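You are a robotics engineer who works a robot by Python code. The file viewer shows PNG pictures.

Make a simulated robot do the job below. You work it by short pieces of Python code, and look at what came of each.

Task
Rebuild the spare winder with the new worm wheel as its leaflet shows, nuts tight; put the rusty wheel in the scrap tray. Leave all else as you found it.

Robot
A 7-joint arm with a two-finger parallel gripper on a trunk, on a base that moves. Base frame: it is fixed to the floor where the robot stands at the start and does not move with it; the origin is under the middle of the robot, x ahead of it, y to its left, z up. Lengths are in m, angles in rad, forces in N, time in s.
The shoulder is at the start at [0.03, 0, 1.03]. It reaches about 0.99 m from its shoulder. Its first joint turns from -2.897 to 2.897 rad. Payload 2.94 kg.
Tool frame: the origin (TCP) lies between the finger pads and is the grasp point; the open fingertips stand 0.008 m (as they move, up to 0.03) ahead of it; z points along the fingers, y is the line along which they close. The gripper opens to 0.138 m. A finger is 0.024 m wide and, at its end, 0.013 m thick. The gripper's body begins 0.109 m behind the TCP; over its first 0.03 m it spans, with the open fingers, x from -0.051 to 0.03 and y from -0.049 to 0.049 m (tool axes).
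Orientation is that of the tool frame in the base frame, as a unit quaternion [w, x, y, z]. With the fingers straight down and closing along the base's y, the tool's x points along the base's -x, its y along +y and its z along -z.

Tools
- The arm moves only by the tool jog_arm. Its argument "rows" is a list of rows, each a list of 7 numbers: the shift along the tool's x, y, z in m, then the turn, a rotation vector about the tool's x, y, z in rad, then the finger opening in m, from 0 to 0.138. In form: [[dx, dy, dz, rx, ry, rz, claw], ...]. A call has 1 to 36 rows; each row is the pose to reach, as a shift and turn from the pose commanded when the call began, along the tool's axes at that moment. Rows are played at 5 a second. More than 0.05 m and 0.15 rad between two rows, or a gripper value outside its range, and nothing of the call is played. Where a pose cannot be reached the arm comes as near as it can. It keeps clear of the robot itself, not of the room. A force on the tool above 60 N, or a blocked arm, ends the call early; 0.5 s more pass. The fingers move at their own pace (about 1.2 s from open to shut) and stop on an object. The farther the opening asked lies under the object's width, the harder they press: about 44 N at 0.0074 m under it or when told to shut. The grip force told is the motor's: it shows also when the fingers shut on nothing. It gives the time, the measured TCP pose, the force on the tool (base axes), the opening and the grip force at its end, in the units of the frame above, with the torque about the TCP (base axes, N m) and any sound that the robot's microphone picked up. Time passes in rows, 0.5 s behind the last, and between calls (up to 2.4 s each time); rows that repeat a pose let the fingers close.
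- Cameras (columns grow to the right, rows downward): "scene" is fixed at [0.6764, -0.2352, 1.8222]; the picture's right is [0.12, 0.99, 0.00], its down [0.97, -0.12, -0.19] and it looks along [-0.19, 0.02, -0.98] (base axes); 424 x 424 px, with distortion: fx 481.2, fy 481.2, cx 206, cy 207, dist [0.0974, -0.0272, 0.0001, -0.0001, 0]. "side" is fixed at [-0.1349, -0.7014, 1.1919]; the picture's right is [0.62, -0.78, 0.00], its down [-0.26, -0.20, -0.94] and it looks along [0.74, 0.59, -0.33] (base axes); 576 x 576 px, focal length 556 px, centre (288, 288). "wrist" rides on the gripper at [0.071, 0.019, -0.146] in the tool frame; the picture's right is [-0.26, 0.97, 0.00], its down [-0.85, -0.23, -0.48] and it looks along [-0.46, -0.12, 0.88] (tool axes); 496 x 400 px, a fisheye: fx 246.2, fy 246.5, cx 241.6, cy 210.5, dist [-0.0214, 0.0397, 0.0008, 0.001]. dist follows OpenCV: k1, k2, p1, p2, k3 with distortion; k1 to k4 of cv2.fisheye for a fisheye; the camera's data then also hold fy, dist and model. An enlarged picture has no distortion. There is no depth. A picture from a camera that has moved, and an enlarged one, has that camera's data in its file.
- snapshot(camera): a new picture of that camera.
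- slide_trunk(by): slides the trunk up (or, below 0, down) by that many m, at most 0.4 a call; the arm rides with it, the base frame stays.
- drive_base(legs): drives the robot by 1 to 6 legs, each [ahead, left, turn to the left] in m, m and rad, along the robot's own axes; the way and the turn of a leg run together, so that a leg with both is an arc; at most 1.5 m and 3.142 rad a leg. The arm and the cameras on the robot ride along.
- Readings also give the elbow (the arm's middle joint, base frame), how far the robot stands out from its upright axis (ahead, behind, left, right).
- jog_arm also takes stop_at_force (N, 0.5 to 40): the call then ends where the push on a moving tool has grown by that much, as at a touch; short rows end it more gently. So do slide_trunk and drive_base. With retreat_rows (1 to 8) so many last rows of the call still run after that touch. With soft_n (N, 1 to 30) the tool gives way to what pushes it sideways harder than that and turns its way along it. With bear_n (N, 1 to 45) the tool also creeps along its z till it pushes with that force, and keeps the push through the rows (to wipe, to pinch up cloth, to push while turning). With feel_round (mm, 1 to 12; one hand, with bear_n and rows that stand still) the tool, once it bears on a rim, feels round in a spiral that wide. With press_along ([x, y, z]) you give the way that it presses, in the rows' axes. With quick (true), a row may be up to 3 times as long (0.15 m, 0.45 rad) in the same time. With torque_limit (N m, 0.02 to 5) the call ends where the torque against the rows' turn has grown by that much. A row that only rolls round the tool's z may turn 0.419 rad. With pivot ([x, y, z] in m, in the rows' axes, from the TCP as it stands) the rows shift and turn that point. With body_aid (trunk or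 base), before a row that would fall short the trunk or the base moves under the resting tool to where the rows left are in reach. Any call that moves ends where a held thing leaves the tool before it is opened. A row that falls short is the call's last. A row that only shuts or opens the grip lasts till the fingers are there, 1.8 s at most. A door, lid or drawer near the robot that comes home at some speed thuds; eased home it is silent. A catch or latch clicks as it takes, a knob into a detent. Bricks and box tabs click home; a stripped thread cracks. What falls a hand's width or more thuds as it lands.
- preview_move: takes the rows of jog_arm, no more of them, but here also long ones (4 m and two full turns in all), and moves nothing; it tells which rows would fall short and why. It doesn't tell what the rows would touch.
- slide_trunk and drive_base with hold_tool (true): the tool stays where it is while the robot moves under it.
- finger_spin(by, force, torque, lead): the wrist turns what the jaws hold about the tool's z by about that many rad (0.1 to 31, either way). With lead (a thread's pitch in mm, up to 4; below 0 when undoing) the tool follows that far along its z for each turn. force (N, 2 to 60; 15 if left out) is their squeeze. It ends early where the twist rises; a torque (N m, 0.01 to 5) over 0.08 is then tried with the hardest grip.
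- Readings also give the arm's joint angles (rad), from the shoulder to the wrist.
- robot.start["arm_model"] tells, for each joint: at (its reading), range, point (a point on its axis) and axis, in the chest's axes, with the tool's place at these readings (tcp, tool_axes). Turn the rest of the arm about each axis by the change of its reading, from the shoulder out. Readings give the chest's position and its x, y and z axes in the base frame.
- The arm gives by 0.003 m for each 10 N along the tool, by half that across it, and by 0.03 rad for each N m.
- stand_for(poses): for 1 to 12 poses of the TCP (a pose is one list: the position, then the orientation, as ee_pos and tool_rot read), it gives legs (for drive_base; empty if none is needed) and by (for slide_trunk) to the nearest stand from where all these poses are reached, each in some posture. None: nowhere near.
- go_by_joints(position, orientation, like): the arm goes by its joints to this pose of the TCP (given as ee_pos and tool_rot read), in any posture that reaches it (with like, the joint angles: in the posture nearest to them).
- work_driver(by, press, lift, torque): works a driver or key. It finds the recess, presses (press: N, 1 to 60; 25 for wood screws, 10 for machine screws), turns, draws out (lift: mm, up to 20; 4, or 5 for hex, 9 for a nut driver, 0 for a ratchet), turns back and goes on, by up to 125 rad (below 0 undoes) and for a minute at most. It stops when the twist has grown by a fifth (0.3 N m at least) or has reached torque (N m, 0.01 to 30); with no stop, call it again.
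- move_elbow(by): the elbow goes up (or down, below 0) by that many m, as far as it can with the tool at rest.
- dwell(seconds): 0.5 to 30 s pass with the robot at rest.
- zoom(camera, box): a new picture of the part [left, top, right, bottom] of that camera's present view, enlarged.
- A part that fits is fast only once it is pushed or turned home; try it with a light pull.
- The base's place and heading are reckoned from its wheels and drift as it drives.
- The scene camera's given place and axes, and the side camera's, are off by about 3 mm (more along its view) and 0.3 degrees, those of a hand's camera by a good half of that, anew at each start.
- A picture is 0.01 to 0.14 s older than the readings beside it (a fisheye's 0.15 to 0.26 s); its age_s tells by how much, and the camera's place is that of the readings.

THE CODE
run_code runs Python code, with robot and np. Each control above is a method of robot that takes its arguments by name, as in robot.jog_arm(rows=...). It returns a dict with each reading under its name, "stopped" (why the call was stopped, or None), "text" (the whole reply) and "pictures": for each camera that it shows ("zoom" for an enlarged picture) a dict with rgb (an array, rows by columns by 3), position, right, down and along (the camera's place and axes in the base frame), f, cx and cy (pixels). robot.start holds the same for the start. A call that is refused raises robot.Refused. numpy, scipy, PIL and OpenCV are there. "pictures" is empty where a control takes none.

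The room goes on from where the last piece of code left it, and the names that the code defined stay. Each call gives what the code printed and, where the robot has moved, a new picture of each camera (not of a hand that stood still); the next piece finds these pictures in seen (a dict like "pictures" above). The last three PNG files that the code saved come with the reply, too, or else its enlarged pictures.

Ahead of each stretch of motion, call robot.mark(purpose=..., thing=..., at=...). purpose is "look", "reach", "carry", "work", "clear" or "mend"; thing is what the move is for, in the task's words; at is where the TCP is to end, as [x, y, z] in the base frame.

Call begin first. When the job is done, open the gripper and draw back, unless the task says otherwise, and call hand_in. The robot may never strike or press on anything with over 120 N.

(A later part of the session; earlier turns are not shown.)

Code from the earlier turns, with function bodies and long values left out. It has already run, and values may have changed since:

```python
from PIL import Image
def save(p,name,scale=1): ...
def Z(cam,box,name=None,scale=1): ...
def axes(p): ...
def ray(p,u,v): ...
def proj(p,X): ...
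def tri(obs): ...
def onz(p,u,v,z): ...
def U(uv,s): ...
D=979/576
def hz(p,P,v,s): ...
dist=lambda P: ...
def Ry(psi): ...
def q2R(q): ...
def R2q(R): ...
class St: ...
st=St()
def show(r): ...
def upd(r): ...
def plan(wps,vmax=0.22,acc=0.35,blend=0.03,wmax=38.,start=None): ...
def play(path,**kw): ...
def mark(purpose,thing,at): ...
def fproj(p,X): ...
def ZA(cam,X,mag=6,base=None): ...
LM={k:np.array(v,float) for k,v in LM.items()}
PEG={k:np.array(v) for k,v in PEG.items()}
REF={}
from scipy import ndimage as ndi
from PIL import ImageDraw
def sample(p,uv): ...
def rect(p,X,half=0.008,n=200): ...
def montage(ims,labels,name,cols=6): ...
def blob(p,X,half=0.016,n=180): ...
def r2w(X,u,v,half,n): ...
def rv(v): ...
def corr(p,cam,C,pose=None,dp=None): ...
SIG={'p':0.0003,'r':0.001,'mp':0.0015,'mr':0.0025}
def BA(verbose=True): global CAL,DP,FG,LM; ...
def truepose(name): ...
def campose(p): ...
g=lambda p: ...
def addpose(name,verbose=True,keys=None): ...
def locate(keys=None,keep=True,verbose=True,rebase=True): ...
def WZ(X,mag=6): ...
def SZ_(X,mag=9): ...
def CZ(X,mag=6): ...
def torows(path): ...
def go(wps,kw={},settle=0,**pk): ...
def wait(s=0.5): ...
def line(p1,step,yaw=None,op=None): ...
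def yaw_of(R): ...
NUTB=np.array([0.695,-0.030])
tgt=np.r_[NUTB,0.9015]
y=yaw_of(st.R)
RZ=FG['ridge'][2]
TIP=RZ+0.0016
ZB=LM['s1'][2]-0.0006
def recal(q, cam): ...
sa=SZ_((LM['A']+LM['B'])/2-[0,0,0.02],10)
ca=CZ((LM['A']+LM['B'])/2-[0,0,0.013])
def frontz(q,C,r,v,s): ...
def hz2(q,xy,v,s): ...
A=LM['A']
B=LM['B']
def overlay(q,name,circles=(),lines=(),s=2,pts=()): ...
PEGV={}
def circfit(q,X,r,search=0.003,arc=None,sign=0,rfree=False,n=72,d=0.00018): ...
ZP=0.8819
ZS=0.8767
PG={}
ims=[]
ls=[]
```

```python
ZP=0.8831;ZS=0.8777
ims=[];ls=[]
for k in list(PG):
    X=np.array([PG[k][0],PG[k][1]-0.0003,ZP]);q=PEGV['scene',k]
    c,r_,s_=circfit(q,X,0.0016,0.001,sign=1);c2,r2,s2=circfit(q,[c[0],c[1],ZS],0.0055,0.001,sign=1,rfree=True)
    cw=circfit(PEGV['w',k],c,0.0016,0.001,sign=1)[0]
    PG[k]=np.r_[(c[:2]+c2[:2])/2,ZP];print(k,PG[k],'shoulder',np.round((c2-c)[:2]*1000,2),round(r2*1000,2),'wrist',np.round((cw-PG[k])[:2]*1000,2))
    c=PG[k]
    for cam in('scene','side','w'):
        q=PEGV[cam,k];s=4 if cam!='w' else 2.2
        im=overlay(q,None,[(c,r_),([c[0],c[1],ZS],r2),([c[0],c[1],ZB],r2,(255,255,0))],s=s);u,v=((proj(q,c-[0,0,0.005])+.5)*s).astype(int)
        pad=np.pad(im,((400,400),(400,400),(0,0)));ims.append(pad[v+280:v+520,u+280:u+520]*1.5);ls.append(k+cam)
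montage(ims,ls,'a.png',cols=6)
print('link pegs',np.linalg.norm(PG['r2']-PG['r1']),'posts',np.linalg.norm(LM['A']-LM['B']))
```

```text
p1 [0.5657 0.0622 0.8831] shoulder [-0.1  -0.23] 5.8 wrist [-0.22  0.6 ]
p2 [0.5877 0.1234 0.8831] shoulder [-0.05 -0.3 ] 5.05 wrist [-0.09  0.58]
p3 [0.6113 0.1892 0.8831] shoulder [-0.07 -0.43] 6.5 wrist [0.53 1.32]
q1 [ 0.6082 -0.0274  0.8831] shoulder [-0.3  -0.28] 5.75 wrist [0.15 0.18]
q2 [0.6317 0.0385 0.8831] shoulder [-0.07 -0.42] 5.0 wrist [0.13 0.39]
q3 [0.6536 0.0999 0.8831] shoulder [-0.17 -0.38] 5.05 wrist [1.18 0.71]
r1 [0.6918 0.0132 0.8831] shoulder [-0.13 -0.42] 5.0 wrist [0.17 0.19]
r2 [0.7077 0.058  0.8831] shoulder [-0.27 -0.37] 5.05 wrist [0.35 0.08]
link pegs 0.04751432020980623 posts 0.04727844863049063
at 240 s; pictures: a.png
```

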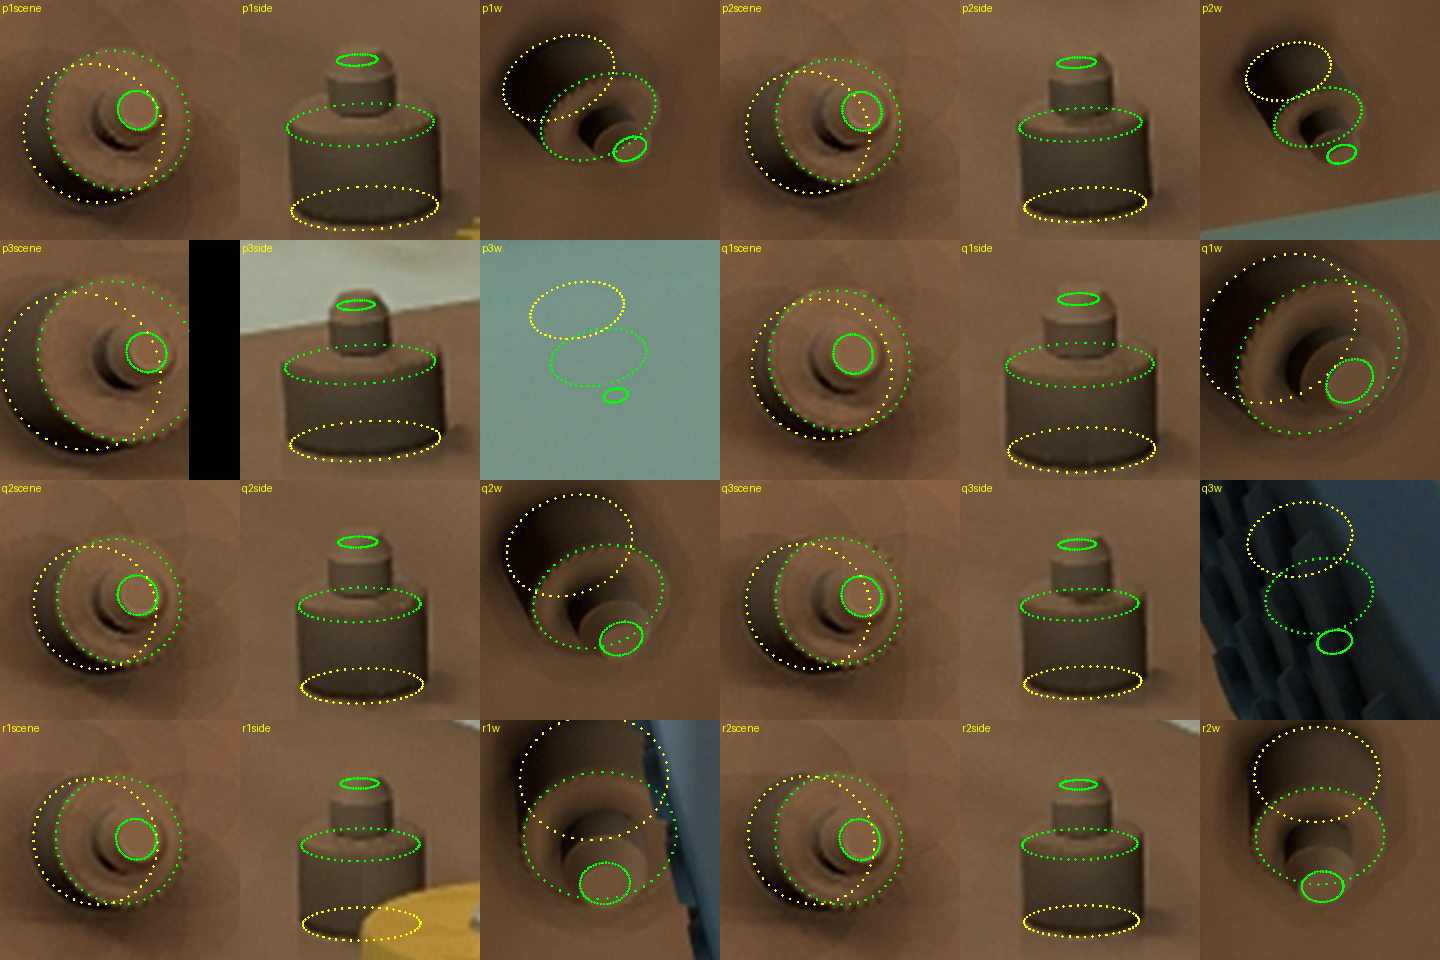

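```python
ZP=0.8833
for k in PG: PG[k][2]=ZP
A=LM['A'].copy();B=LM['B'].copy();YL=np.degrees(np.arctan2(-(B-A)[0],(B-A)[1]));print('link yaw',YL)
ZLINK=0.9255
NUTB=st.P[:2].copy()
mark('clear','nut from the lever post',st.cp+[0,0,0.03])
play([(st.cp+[0,0,0.0003],90,0.030)])
tgt=np.array([B[0],B[1],ZLINK+TIP+0.0025])
mark('reach','washer on the lever post',tgt)
go([([st.cp[0],st.cp[1],0.975],80,0.030),([B[0],B[1],0.997],YL,0.022),(tgt,YL,0.022,0.06)],blend=[0.04,0.015],settle=2)
locate()
def rel(X): return np.round((np.asarray(X)-st.P-st.RT@[0,0,RZ])*1000,2)
print('washer top - ridge centre',rel([B[0],B[1],0.9271]))
def views(X=None,ms=10,mw=7,circles=(),sw_=1.8,ss=1.6):
    X=st.P-[0,0,TIP-0.003] if X is None else X
    st.qs=SZ_(X,ms);st.qw=WZ(X,mw)
    overlay(st.qs,'b.png',circles,s=ss);overlay(st.qw,'a.png',circles,s=sw_)
views(circles=[([B[0],B[1],0.9271],0.0079)])
```

```text
link yaw 8.27309634694674
t 240.9 pos [0.6933, -0.0305, 0.9023] yaw 89.84 lean [0.0042 0.0014] F [0.4, 0.7, -0.4] T [0.02, -0.03, -0.02] op 0.0291 ff 0.1 stop None
   > joints allow a turn about the tool's z of: [4.712, -1.745]
   rows 1 measured-commanded mm [-1.7 -0.5  0.5]
t 244.6 pos [0.518, -0.1496, 0.9556] yaw 8.60 lean [ 0.0003 -0.004 ] F [0.8, 0.7, 0.6] T [-0.01, 0.02, 0.0] op 0.0232 ff 0.0 stop None
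   > mean force: [-0.04, -0.05, 0.26]
   > joints allow a turn about the tool's z of: [3.491, -3.316]
   rows 18 measured-commanded mm [-0.39  0.13  0.06]
locate ['w1', 'w2', 'w3', 's1', 's3'] of 5 rms 0.29 true [ 0.5182 -0.1491  0.9549] yaw 8.51 lean [ 0.0024 -0.0009] true-cmd [-0.22  0.6  -0.66] true-ee [ 0.18  0.47 -0.73]
washer top - ridge centre [ 0.15 -0.58 -1.84]
at 245 s; pictures: scene, wrist, side, b.png, a.png
```

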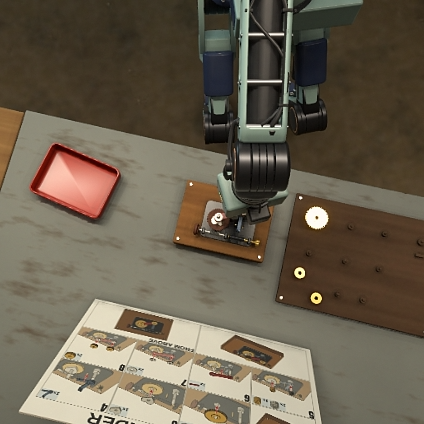

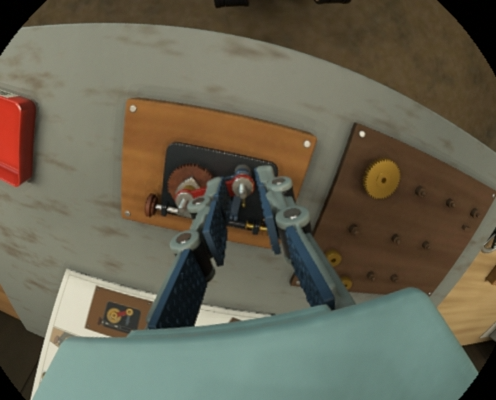

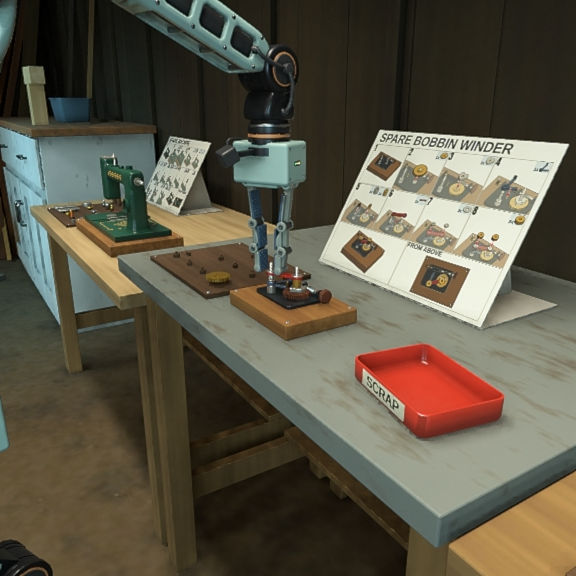

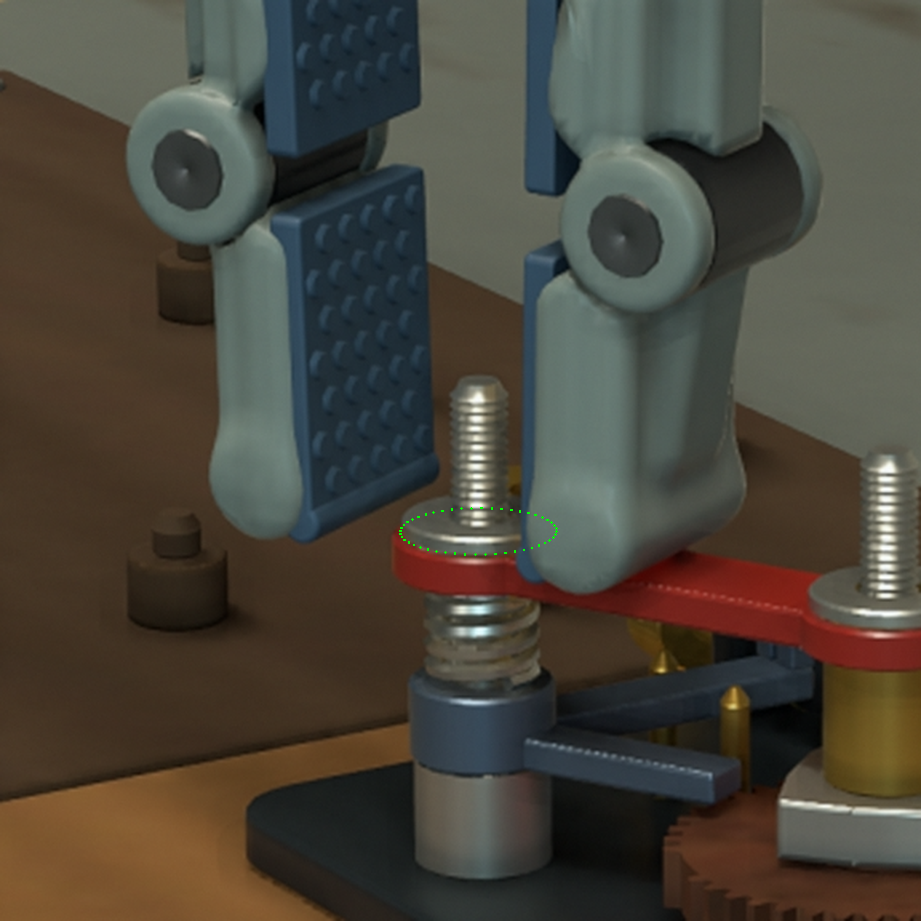

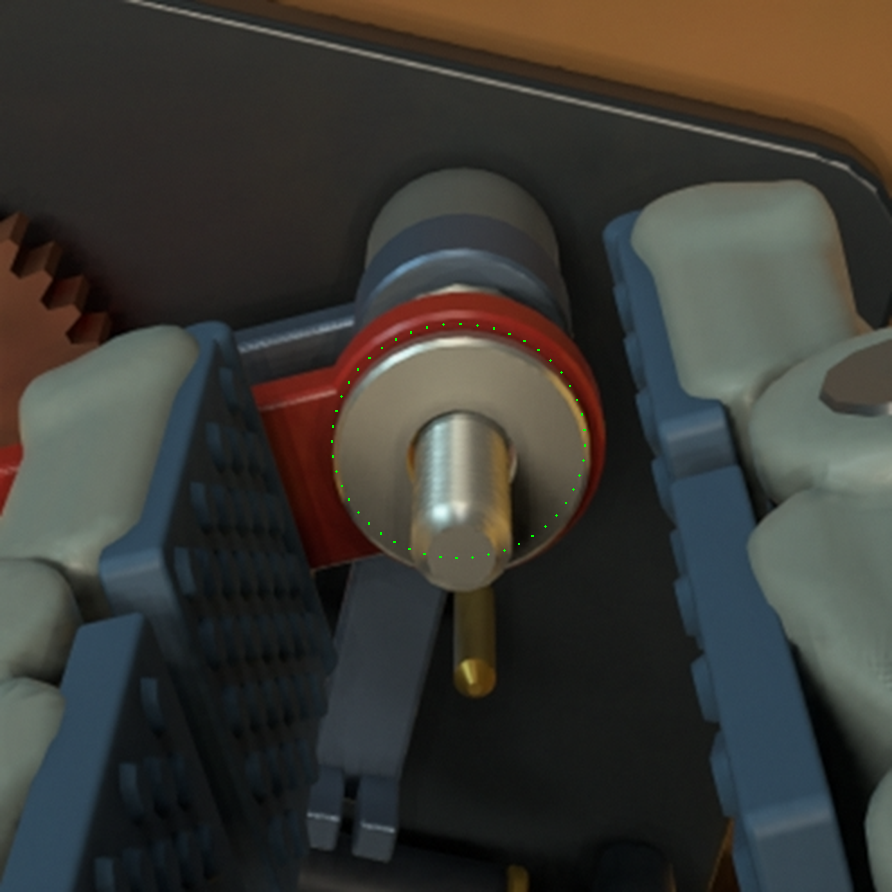

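```python
q=st.qs
for n,r_,v in[('post top',0.0018,388),('washer top',0.0077,544),('washer bot',0.008,558),('link bot',0.0085,595),('hub top',0.0073,699),('hub bot',0.0073,775),('plate',0.007,878)]: print('B',n,round(frontz(q,B,r_,v,1.6),4))
ZW=0.9286;ZLINK=0.9270
P,R=st.P,st.RT;op=0.0232
rid=[[P+R@[sx*0.0111,sy*(op/2+0.0012),RZ] for sx in(1,-1)] for sy in(1,-1)]
q=SZ_([B[0],B[1],0.928],14)
overlay(q,'b.png',[([B[0],B[1],ZW],0.0078),([B[0],B[1],ZLINK],0.0086,(255,255,0))],lines=rid,s=1.7)
overlay(st.qw,'a.png',[([B[0],B[1],ZW],0.0078),([B[0],B[1],ZLINK],0.0086,(255,255,0)),([B[0],B[1],0.943],0.0018)],lines=rid,s=1.8)
print(rel([B[0],B[1],ZW]))
```

```text
B post top 0.9427
B washer top 0.9282
B washer bot 0.9268
B link bot 0.923
B hub top 0.9117
B hub bot 0.9036
B plate 0.8924
[ 0.15 -0.58 -0.34]
at 245 s; pictures: b.png, a.png
```

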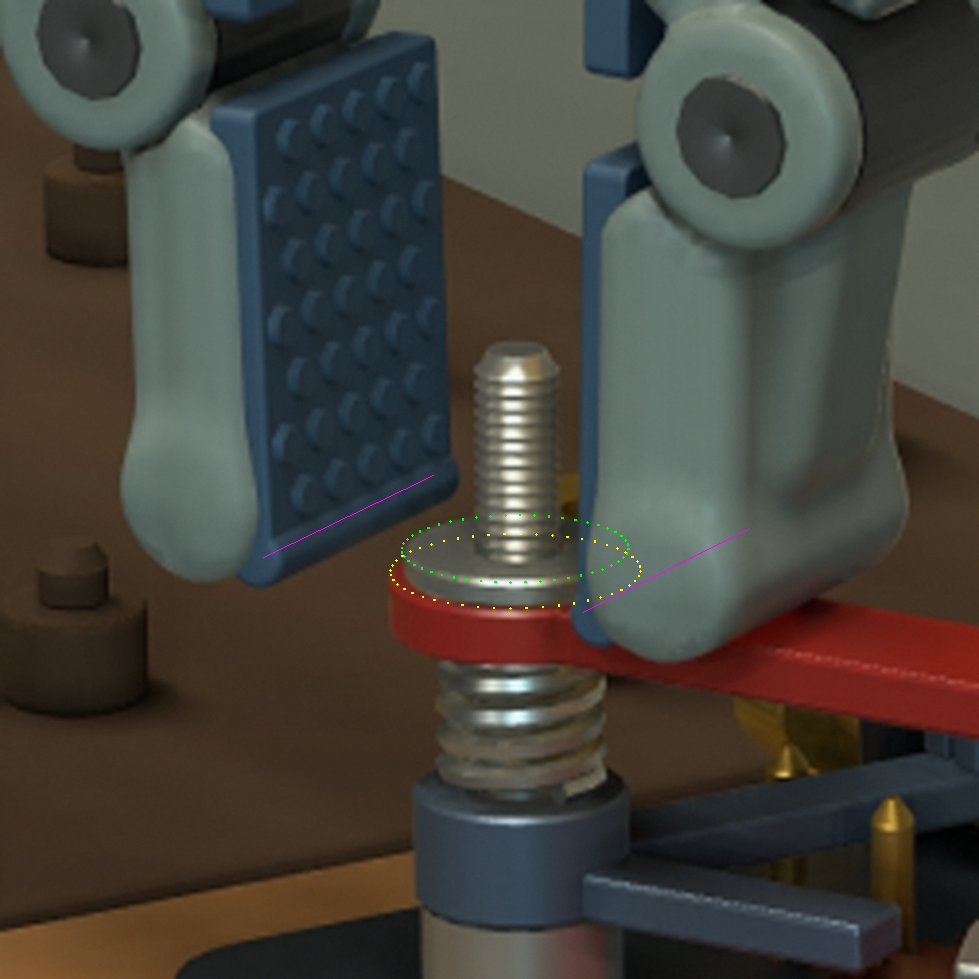

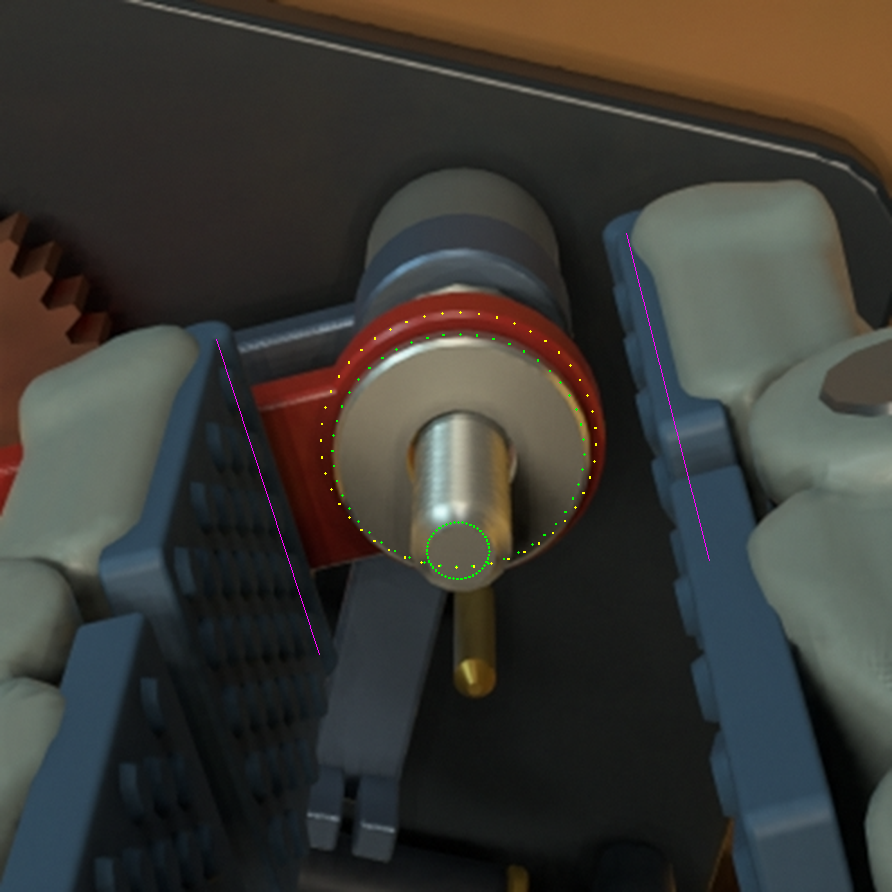

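```python
ZW=0.9284;ZLINK=0.9268
tgt=np.array([B[0]+0.0001,B[1],st.cp[2]-0.0003])
mark('reach','washer on the lever post',tgt)
play([(tgt,YL,0.022),(tgt,YL,0.0125)])
locate(rebase=False,keep=False)
views([B[0],B[1],0.928],ms=14)
```

```text
t 245.6 pos [0.5188, -0.149, 0.9561] yaw 8.15 lean [-0.004  -0.0003] F [-0.2, -0.6, 2.7] T [-0.03, -0.01, 0.01] op 0.012 ff 0.0 stop None
   > joints allow a turn about the tool's z of: [3.491, -3.316]
   rows 2 measured-commanded mm [0.31 0.73 1.53]
locate ['w1', 'w2', 'w3', 's1', 's3'] of 5 rms 0.11 true [ 0.5183 -0.1502  0.9553] yaw 8.00 lean [-0.0056  0.0005] true-cmd [-0.19 -0.48  0.69] true-ee [-0.49 -1.21 -0.84]
at 246 s; pictures: scene, wrist, side, b.png, a.png
```

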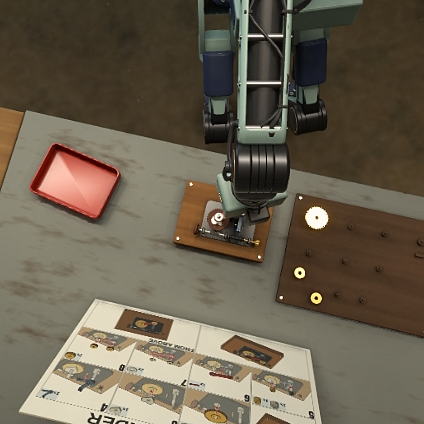

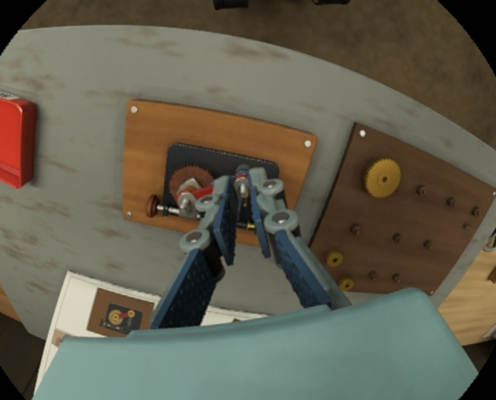

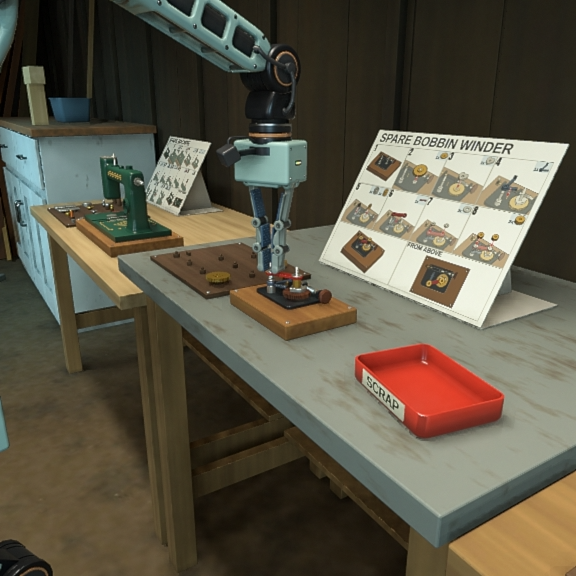

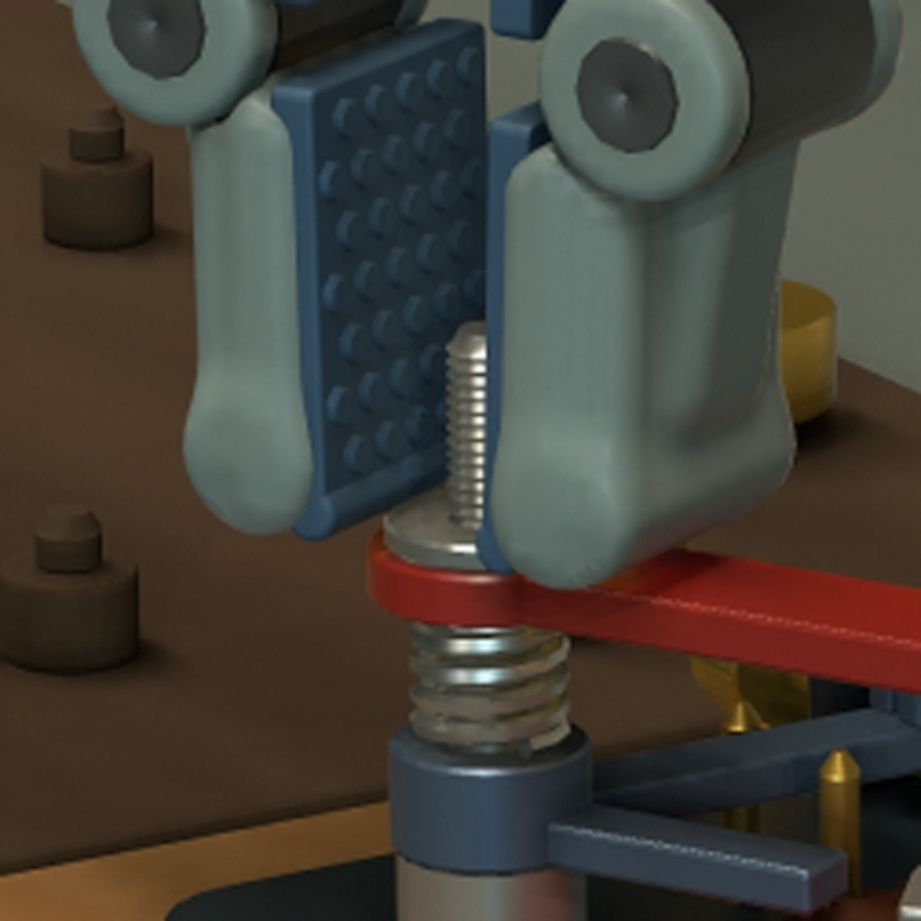

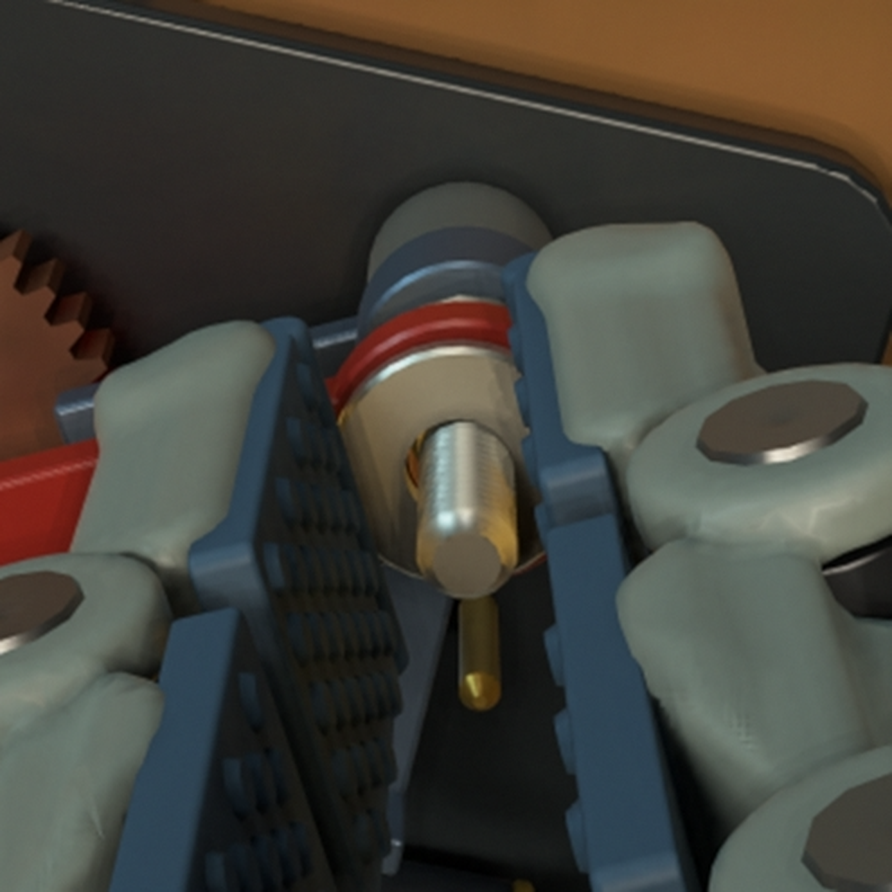

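```python
def tipd(o,L=0.06,o0=0.045): return np.sqrt(L*L-((o-o0)/2)**2)-L
c=st.cp.copy();c[1]+=0.0003
mark('mend','washer on the lever post',[c[0],c[1],0.9531])
play([([c[0],c[1],0.9565],YL,0.016),([c[0],c[1],0.9565],YL,0.020),([c[0],c[1],0.9545],YL,0.020),([c[0],c[1],0.9533],YL,0.020),([c[0],c[1],0.9533],YL,0.020)])
locate(rebase=False,keep=False)
views([B[0],B[1],0.928],ms=14)
```

```text
t 246.9 pos [0.518, -0.1507, 0.9547] yaw 8.15 lean [-0.004  -0.0003] F [-0.3, 0.1, 0.7] T [-0.03, 0.02, 0.02] op 0.02 ff 0.0 stop None
   > joints allow a turn about the tool's z of: [3.491, -3.316]
   rows 5 measured-commanded mm [-0.49 -1.27  1.4 ]
locate ['w1', 'w2', 'w3', 's1', 's3'] of 5 rms 0.18 true [ 0.5183 -0.1502  0.9543] yaw 8.01 lean [-0.0041 -0.0001] true-cmd [-0.17 -0.73  0.96] true-ee [ 0.32  0.53 -0.44]
at 247 s; pictures: scene, wrist, side, b.png, a.png
```

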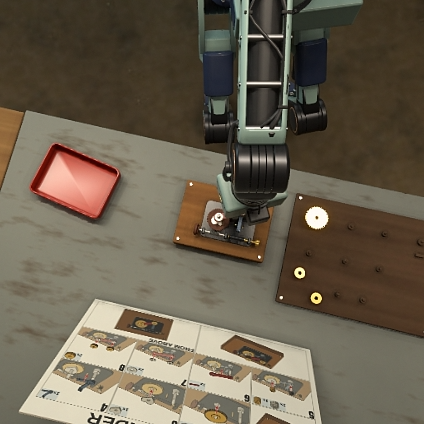

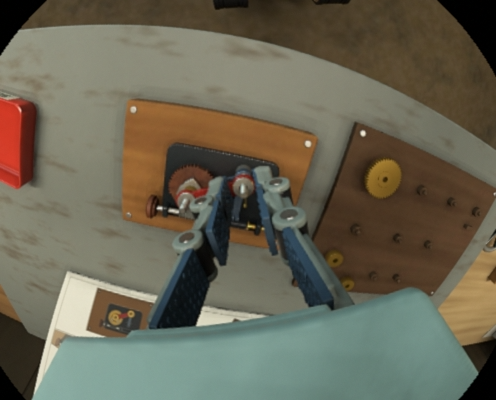

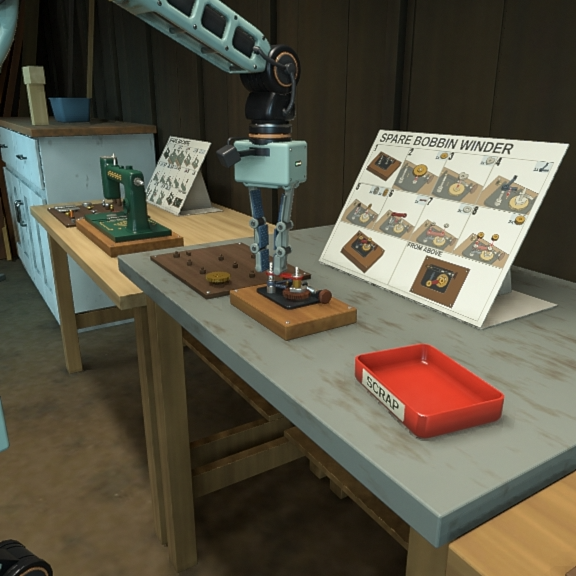

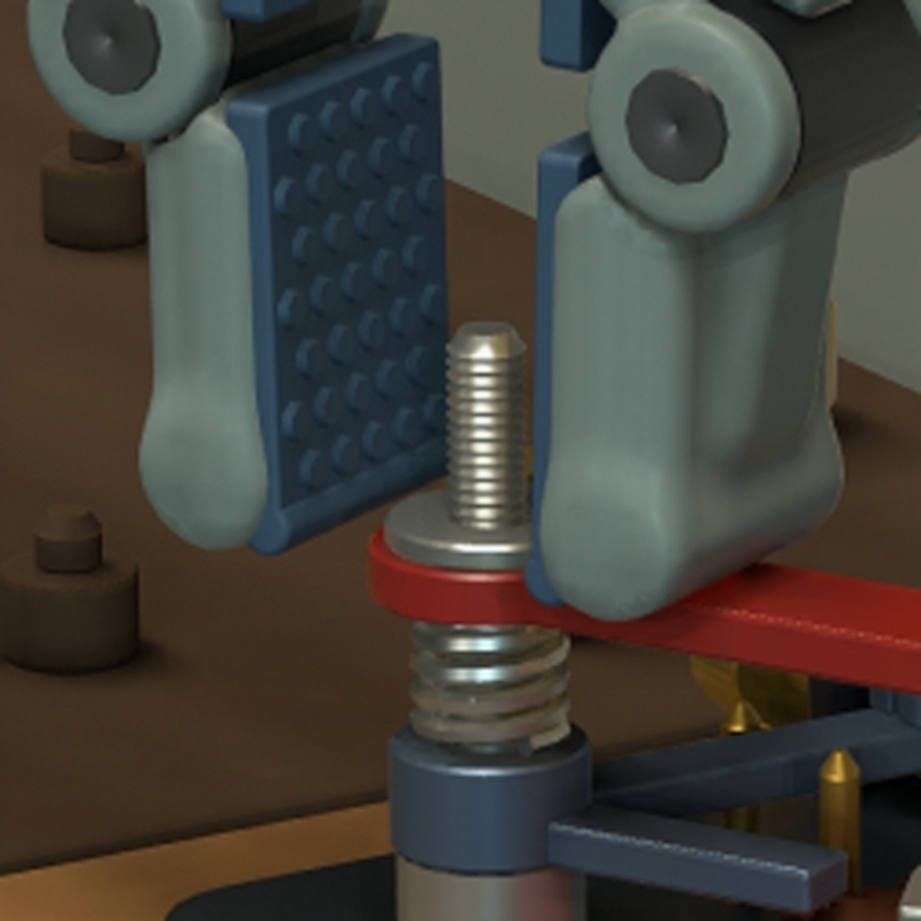

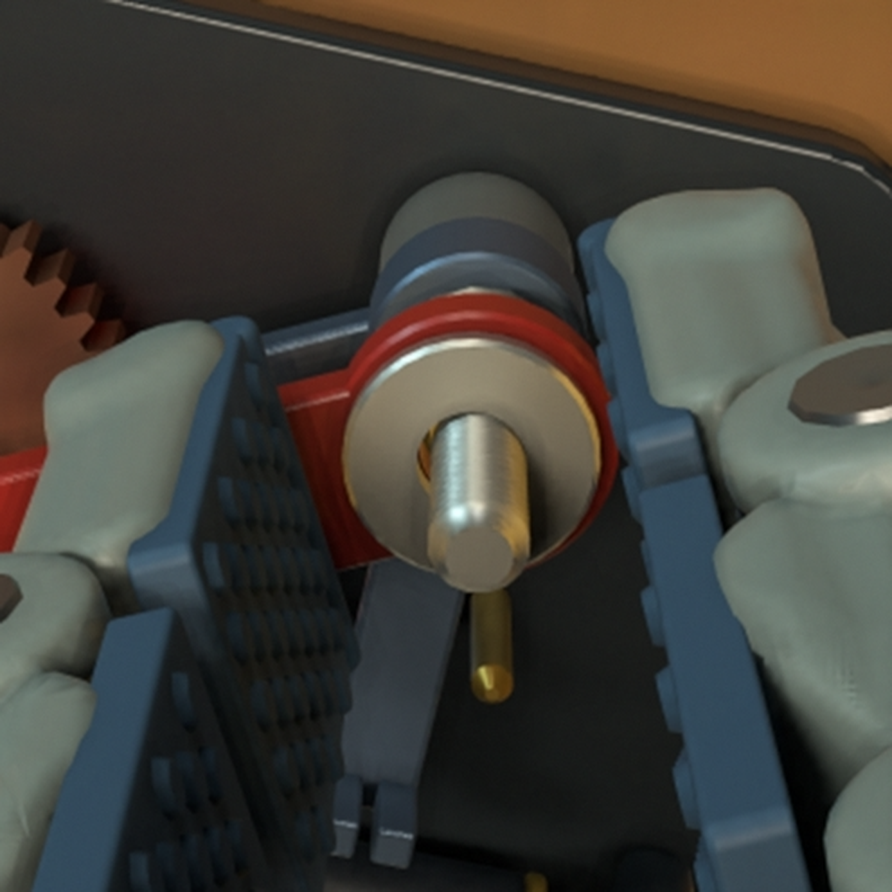

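```python
c=st.cp.copy()
play([(c,YL,0.020)]*4+[(c,YL,0.0125),(c,YL,0.0125)],bear_n=5)
locate(rebase=False,keep=False)
views([B[0],B[1],0.928],ms=14)
```

```text
t 249.1 pos [0.5195, -0.1499, 0.9554] yaw 7.91 lean [ 0.0001 -0.002 ] F [-0.1, -0.3, 5.6] T [-0.03, -0.02, 0.01] op 0.0127 ff 0.1 stop None
   > mean force: [-0.26, 0.17, 4.96]
   > joints allow a turn about the tool's z of: [3.491, -3.316]
   rows 6 measured-commanded mm [ 1.01 -0.47  2.1 ]
locate ['w1', 'w2', 'w3', 's1', 's3'] of 5 rms 0.21 true [ 0.5184 -0.1499  0.9549] yaw 8.02 lean [ 0.0003 -0.    ] true-cmd [-0.13 -0.51  1.62] true-ee [-1.13 -0.04 -0.48]
at 249 s; pictures: scene, wrist, side, b.png, a.png
```

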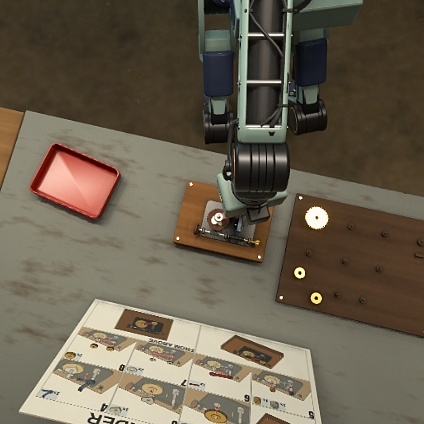

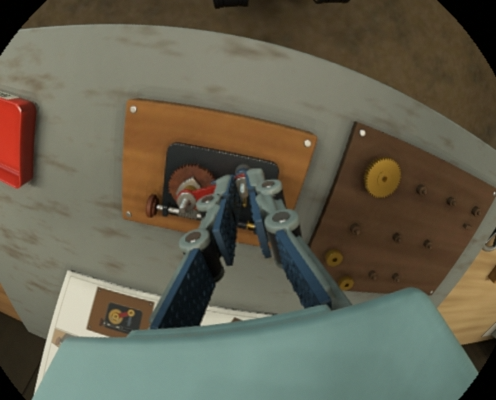

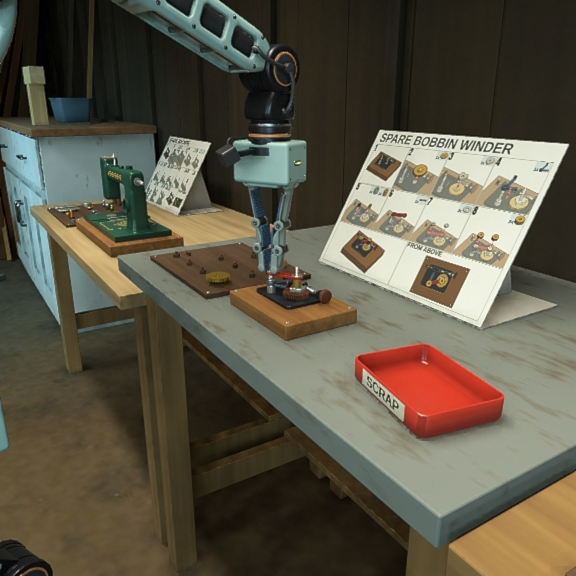

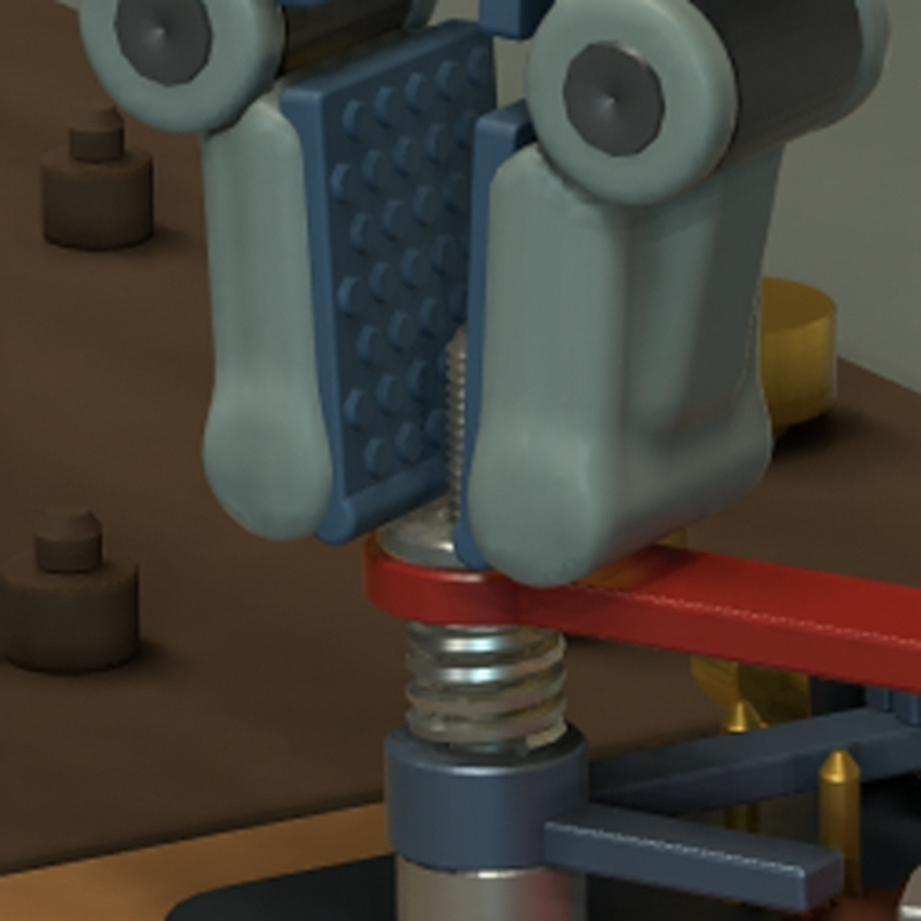

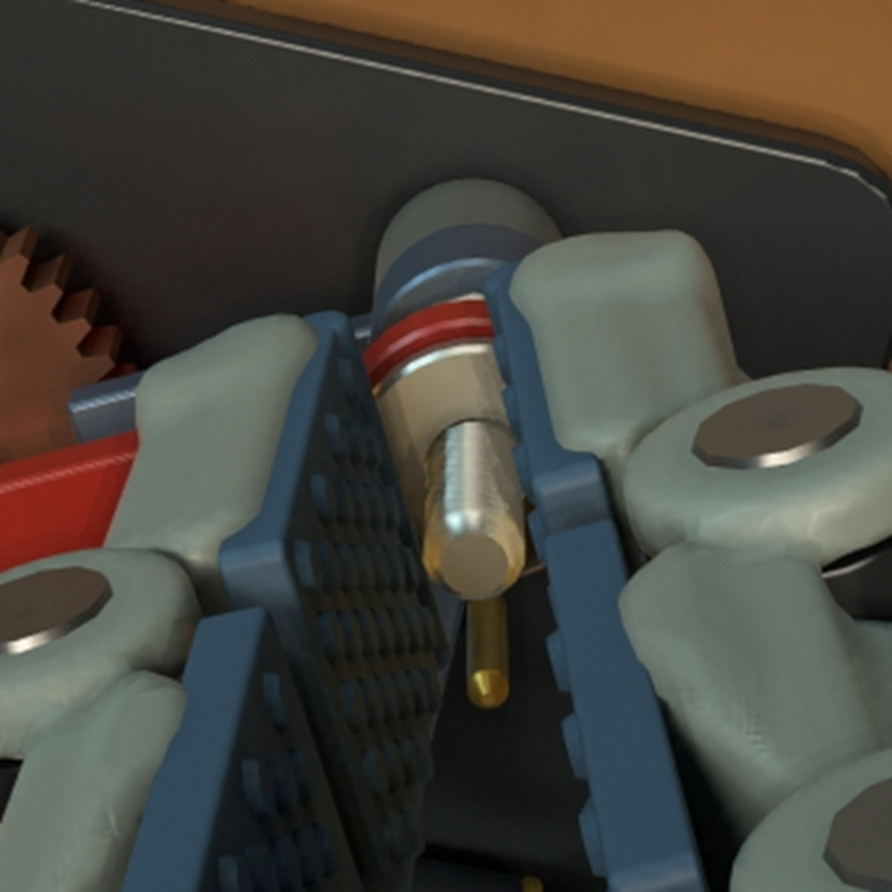

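```python
st.cp=np.array([st.P[0],st.P[1],st.P[2]-0.0015]);st.R=Ry(YL)
YX=YL+90
tgt=np.array([B[0],B[1],0.9545])
mark('mend','washer on the lever post',tgt)
go([([B[0],B[1],0.960],YL+6,0.020,0.03),([B[0],B[1],0.960],YX-4,0.0205),(tgt,YX,0.0205,0.02)],blend=0.002,settle=2)
locate()
def fingers(op=None):
    op=st.r['opening'] if op is None else op
    z=RZ+tipd(op)-tipd(0.0265)
    return [st.P+st.RT@[sx*0.0111,sy*(op/2+0.0012),z] for sy in(1,-1) for sx in(1,-1)],[st.P+st.RT@[sx*0.0132,sy*(op/2+0.0136),z-0.0359] for sy in(1,-1) for sx in(1,-1)]
def views(X=None,ms=10,mw=7,circles=(),sw_=1.8,ss=1.6,fing=True):
    X=st.P-[0,0,TIP-0.003] if X is None else X
    st.qs=SZ_(X,ms);st.qw=WZ(X,mw);pts=sum(fingers(),[]) if fing else []
    overlay(st.qs,'b.png',circles,s=ss,pts=pts);overlay(st.qw,'a.png',circles,s=sw_,pts=pts)
views([B[0],B[1],0.937],ms=10,circles=[([B[0],B[1],ZW],0.0078)],ss=1.7)
print('ridge z',[round(x[2],5) for x in fingers()[0]])
```

```text
t 255.0 pos [0.5184, -0.1499, 0.9547] yaw 97.87 lean [-0.0043  0.0011] F [-0.3, 0.6, -0.5] T [0.0, 0.0, -0.01] op 0.0195 ff 0.1 stop None
   > mean force: [0.04, 0.04, 0.06]
   > joints allow a turn about the tool's z of: [5.061, -1.745]
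   rows 29 measured-commanded mm [ 0.01 -0.17  0.2 ]
locate ['w1', 'w3', 'w4', 's1', 's2'] of 5 rms 0.36 true [ 0.5187 -0.1503  0.9538] yaw 97.86 lean [-0.0063 -0.0017] true-cmd [ 0.31 -0.52 -0.7 ] true-ee [ 0.3  -0.35 -0.9 ]
ridge z [np.float64(0.9286), np.float64(0.92858), np.float64(0.92846), np.float64(0.92844)]
at 255 s; pictures: scene, wrist, side, b.png, a.png
```

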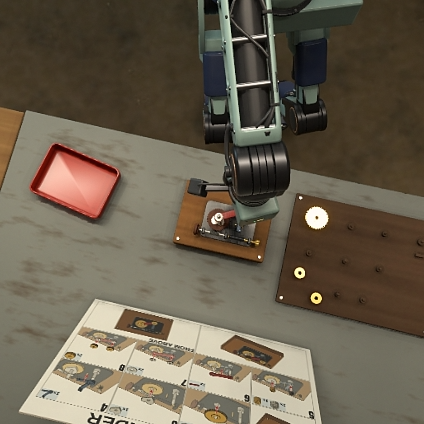

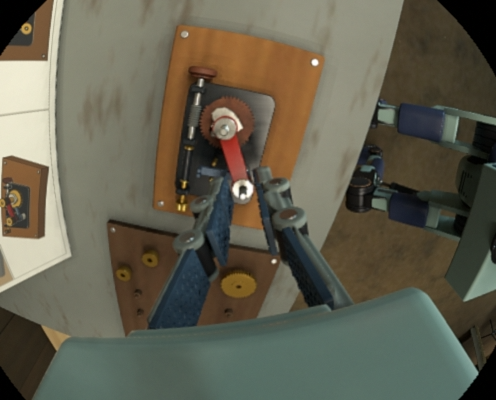

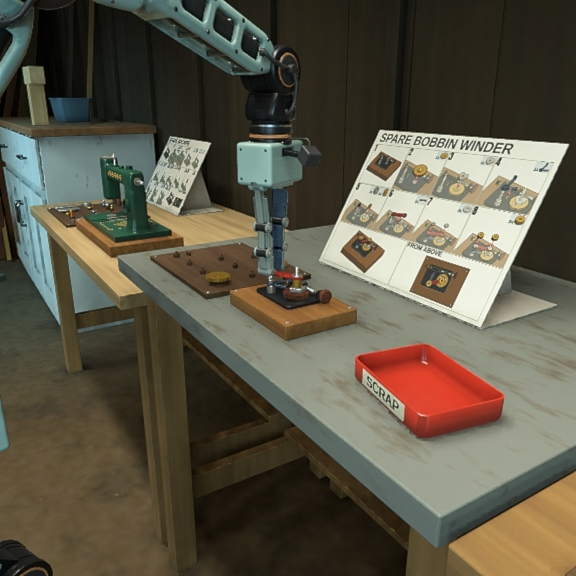

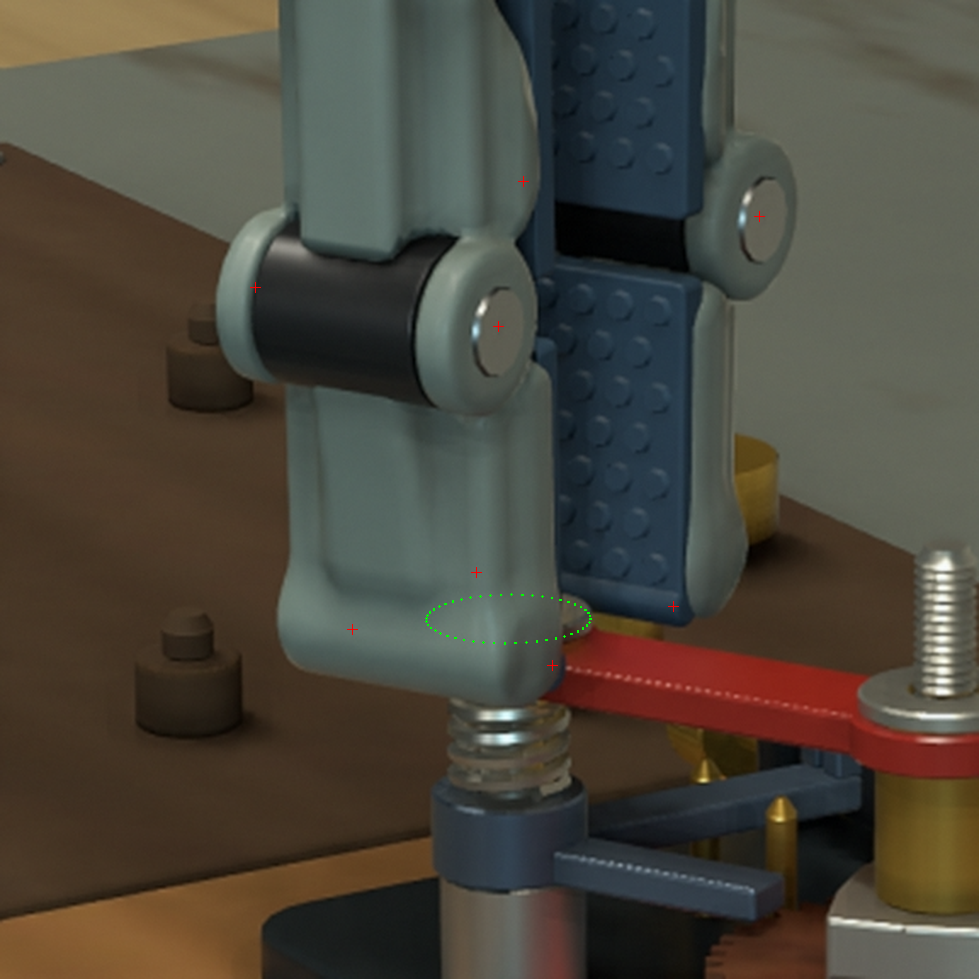

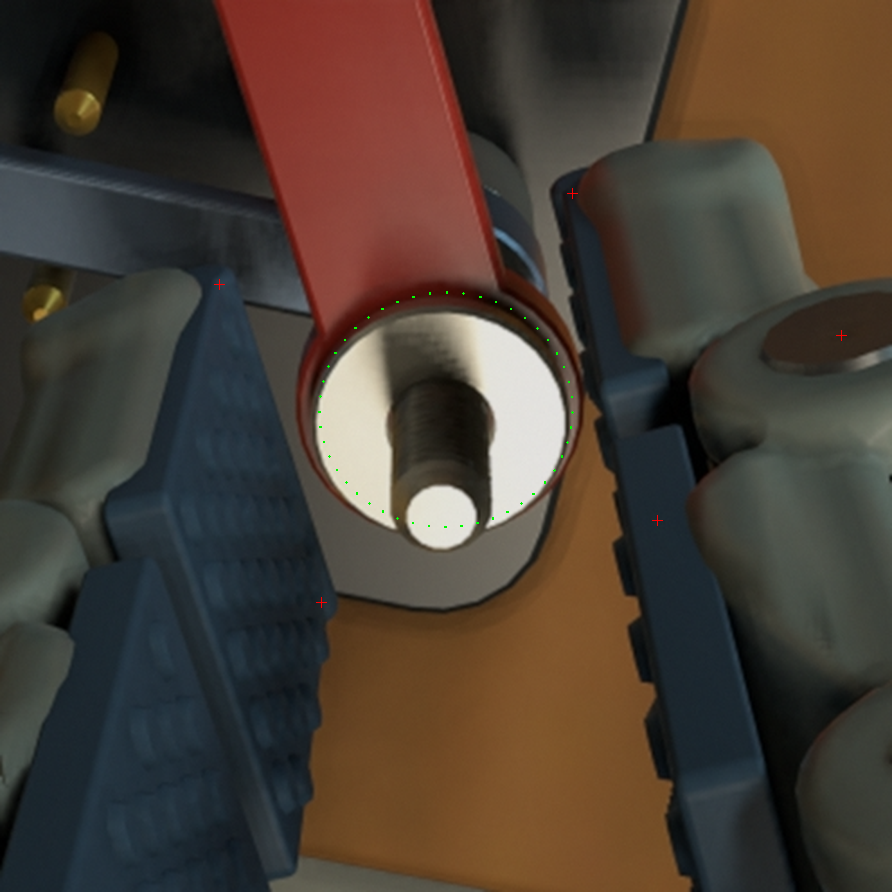

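```python
tgt=np.array([B[0],B[1]+0.0002,st.cp[2]-0.0006])
mark('reach','washer on the lever post',tgt)
play([(tgt,YX,0.0205),(tgt,YX,0.0205),(tgt,YX,0.0135),(tgt,YX,0.0135)])
locate(rebase=False,keep=False)
views([B[0],B[1],0.937],ms=10,circles=[([B[0],B[1],ZW],0.0078)],ss=1.7)
print('ridge z',[round(x[2],5) for x in fingers()[0]])
```

```text
t 255.9 pos [0.5189, -0.1496, 0.9545] yaw 98.35 lean [ 0.0058 -0.0024] F [-0.3, 0.6, 2.6] T [0.02, 0.01, 0.01] op 0.0161 ff 8.4 stop None
   > joints allow a turn about the tool's z of: [5.76, -1.745]
   rows 4 measured-commanded mm [ 0.51 -0.07  1.3 ]
locate ['w1', 'w3', 'w4', 's1', 's2'] of 5 rms 0.27 true [ 0.5186 -0.1488  0.9533] yaw 98.38 lean [ 0.0035 -0.0031] true-cmd [0.21 0.77 0.14] true-ee [-0.3   0.83 -1.16]
ridge z [np.float64(0.92846), np.float64(0.92839), np.float64(0.92852), np.float64(0.92844)]
at 256 s; pictures: scene, wrist, side, b.png, a.png
```

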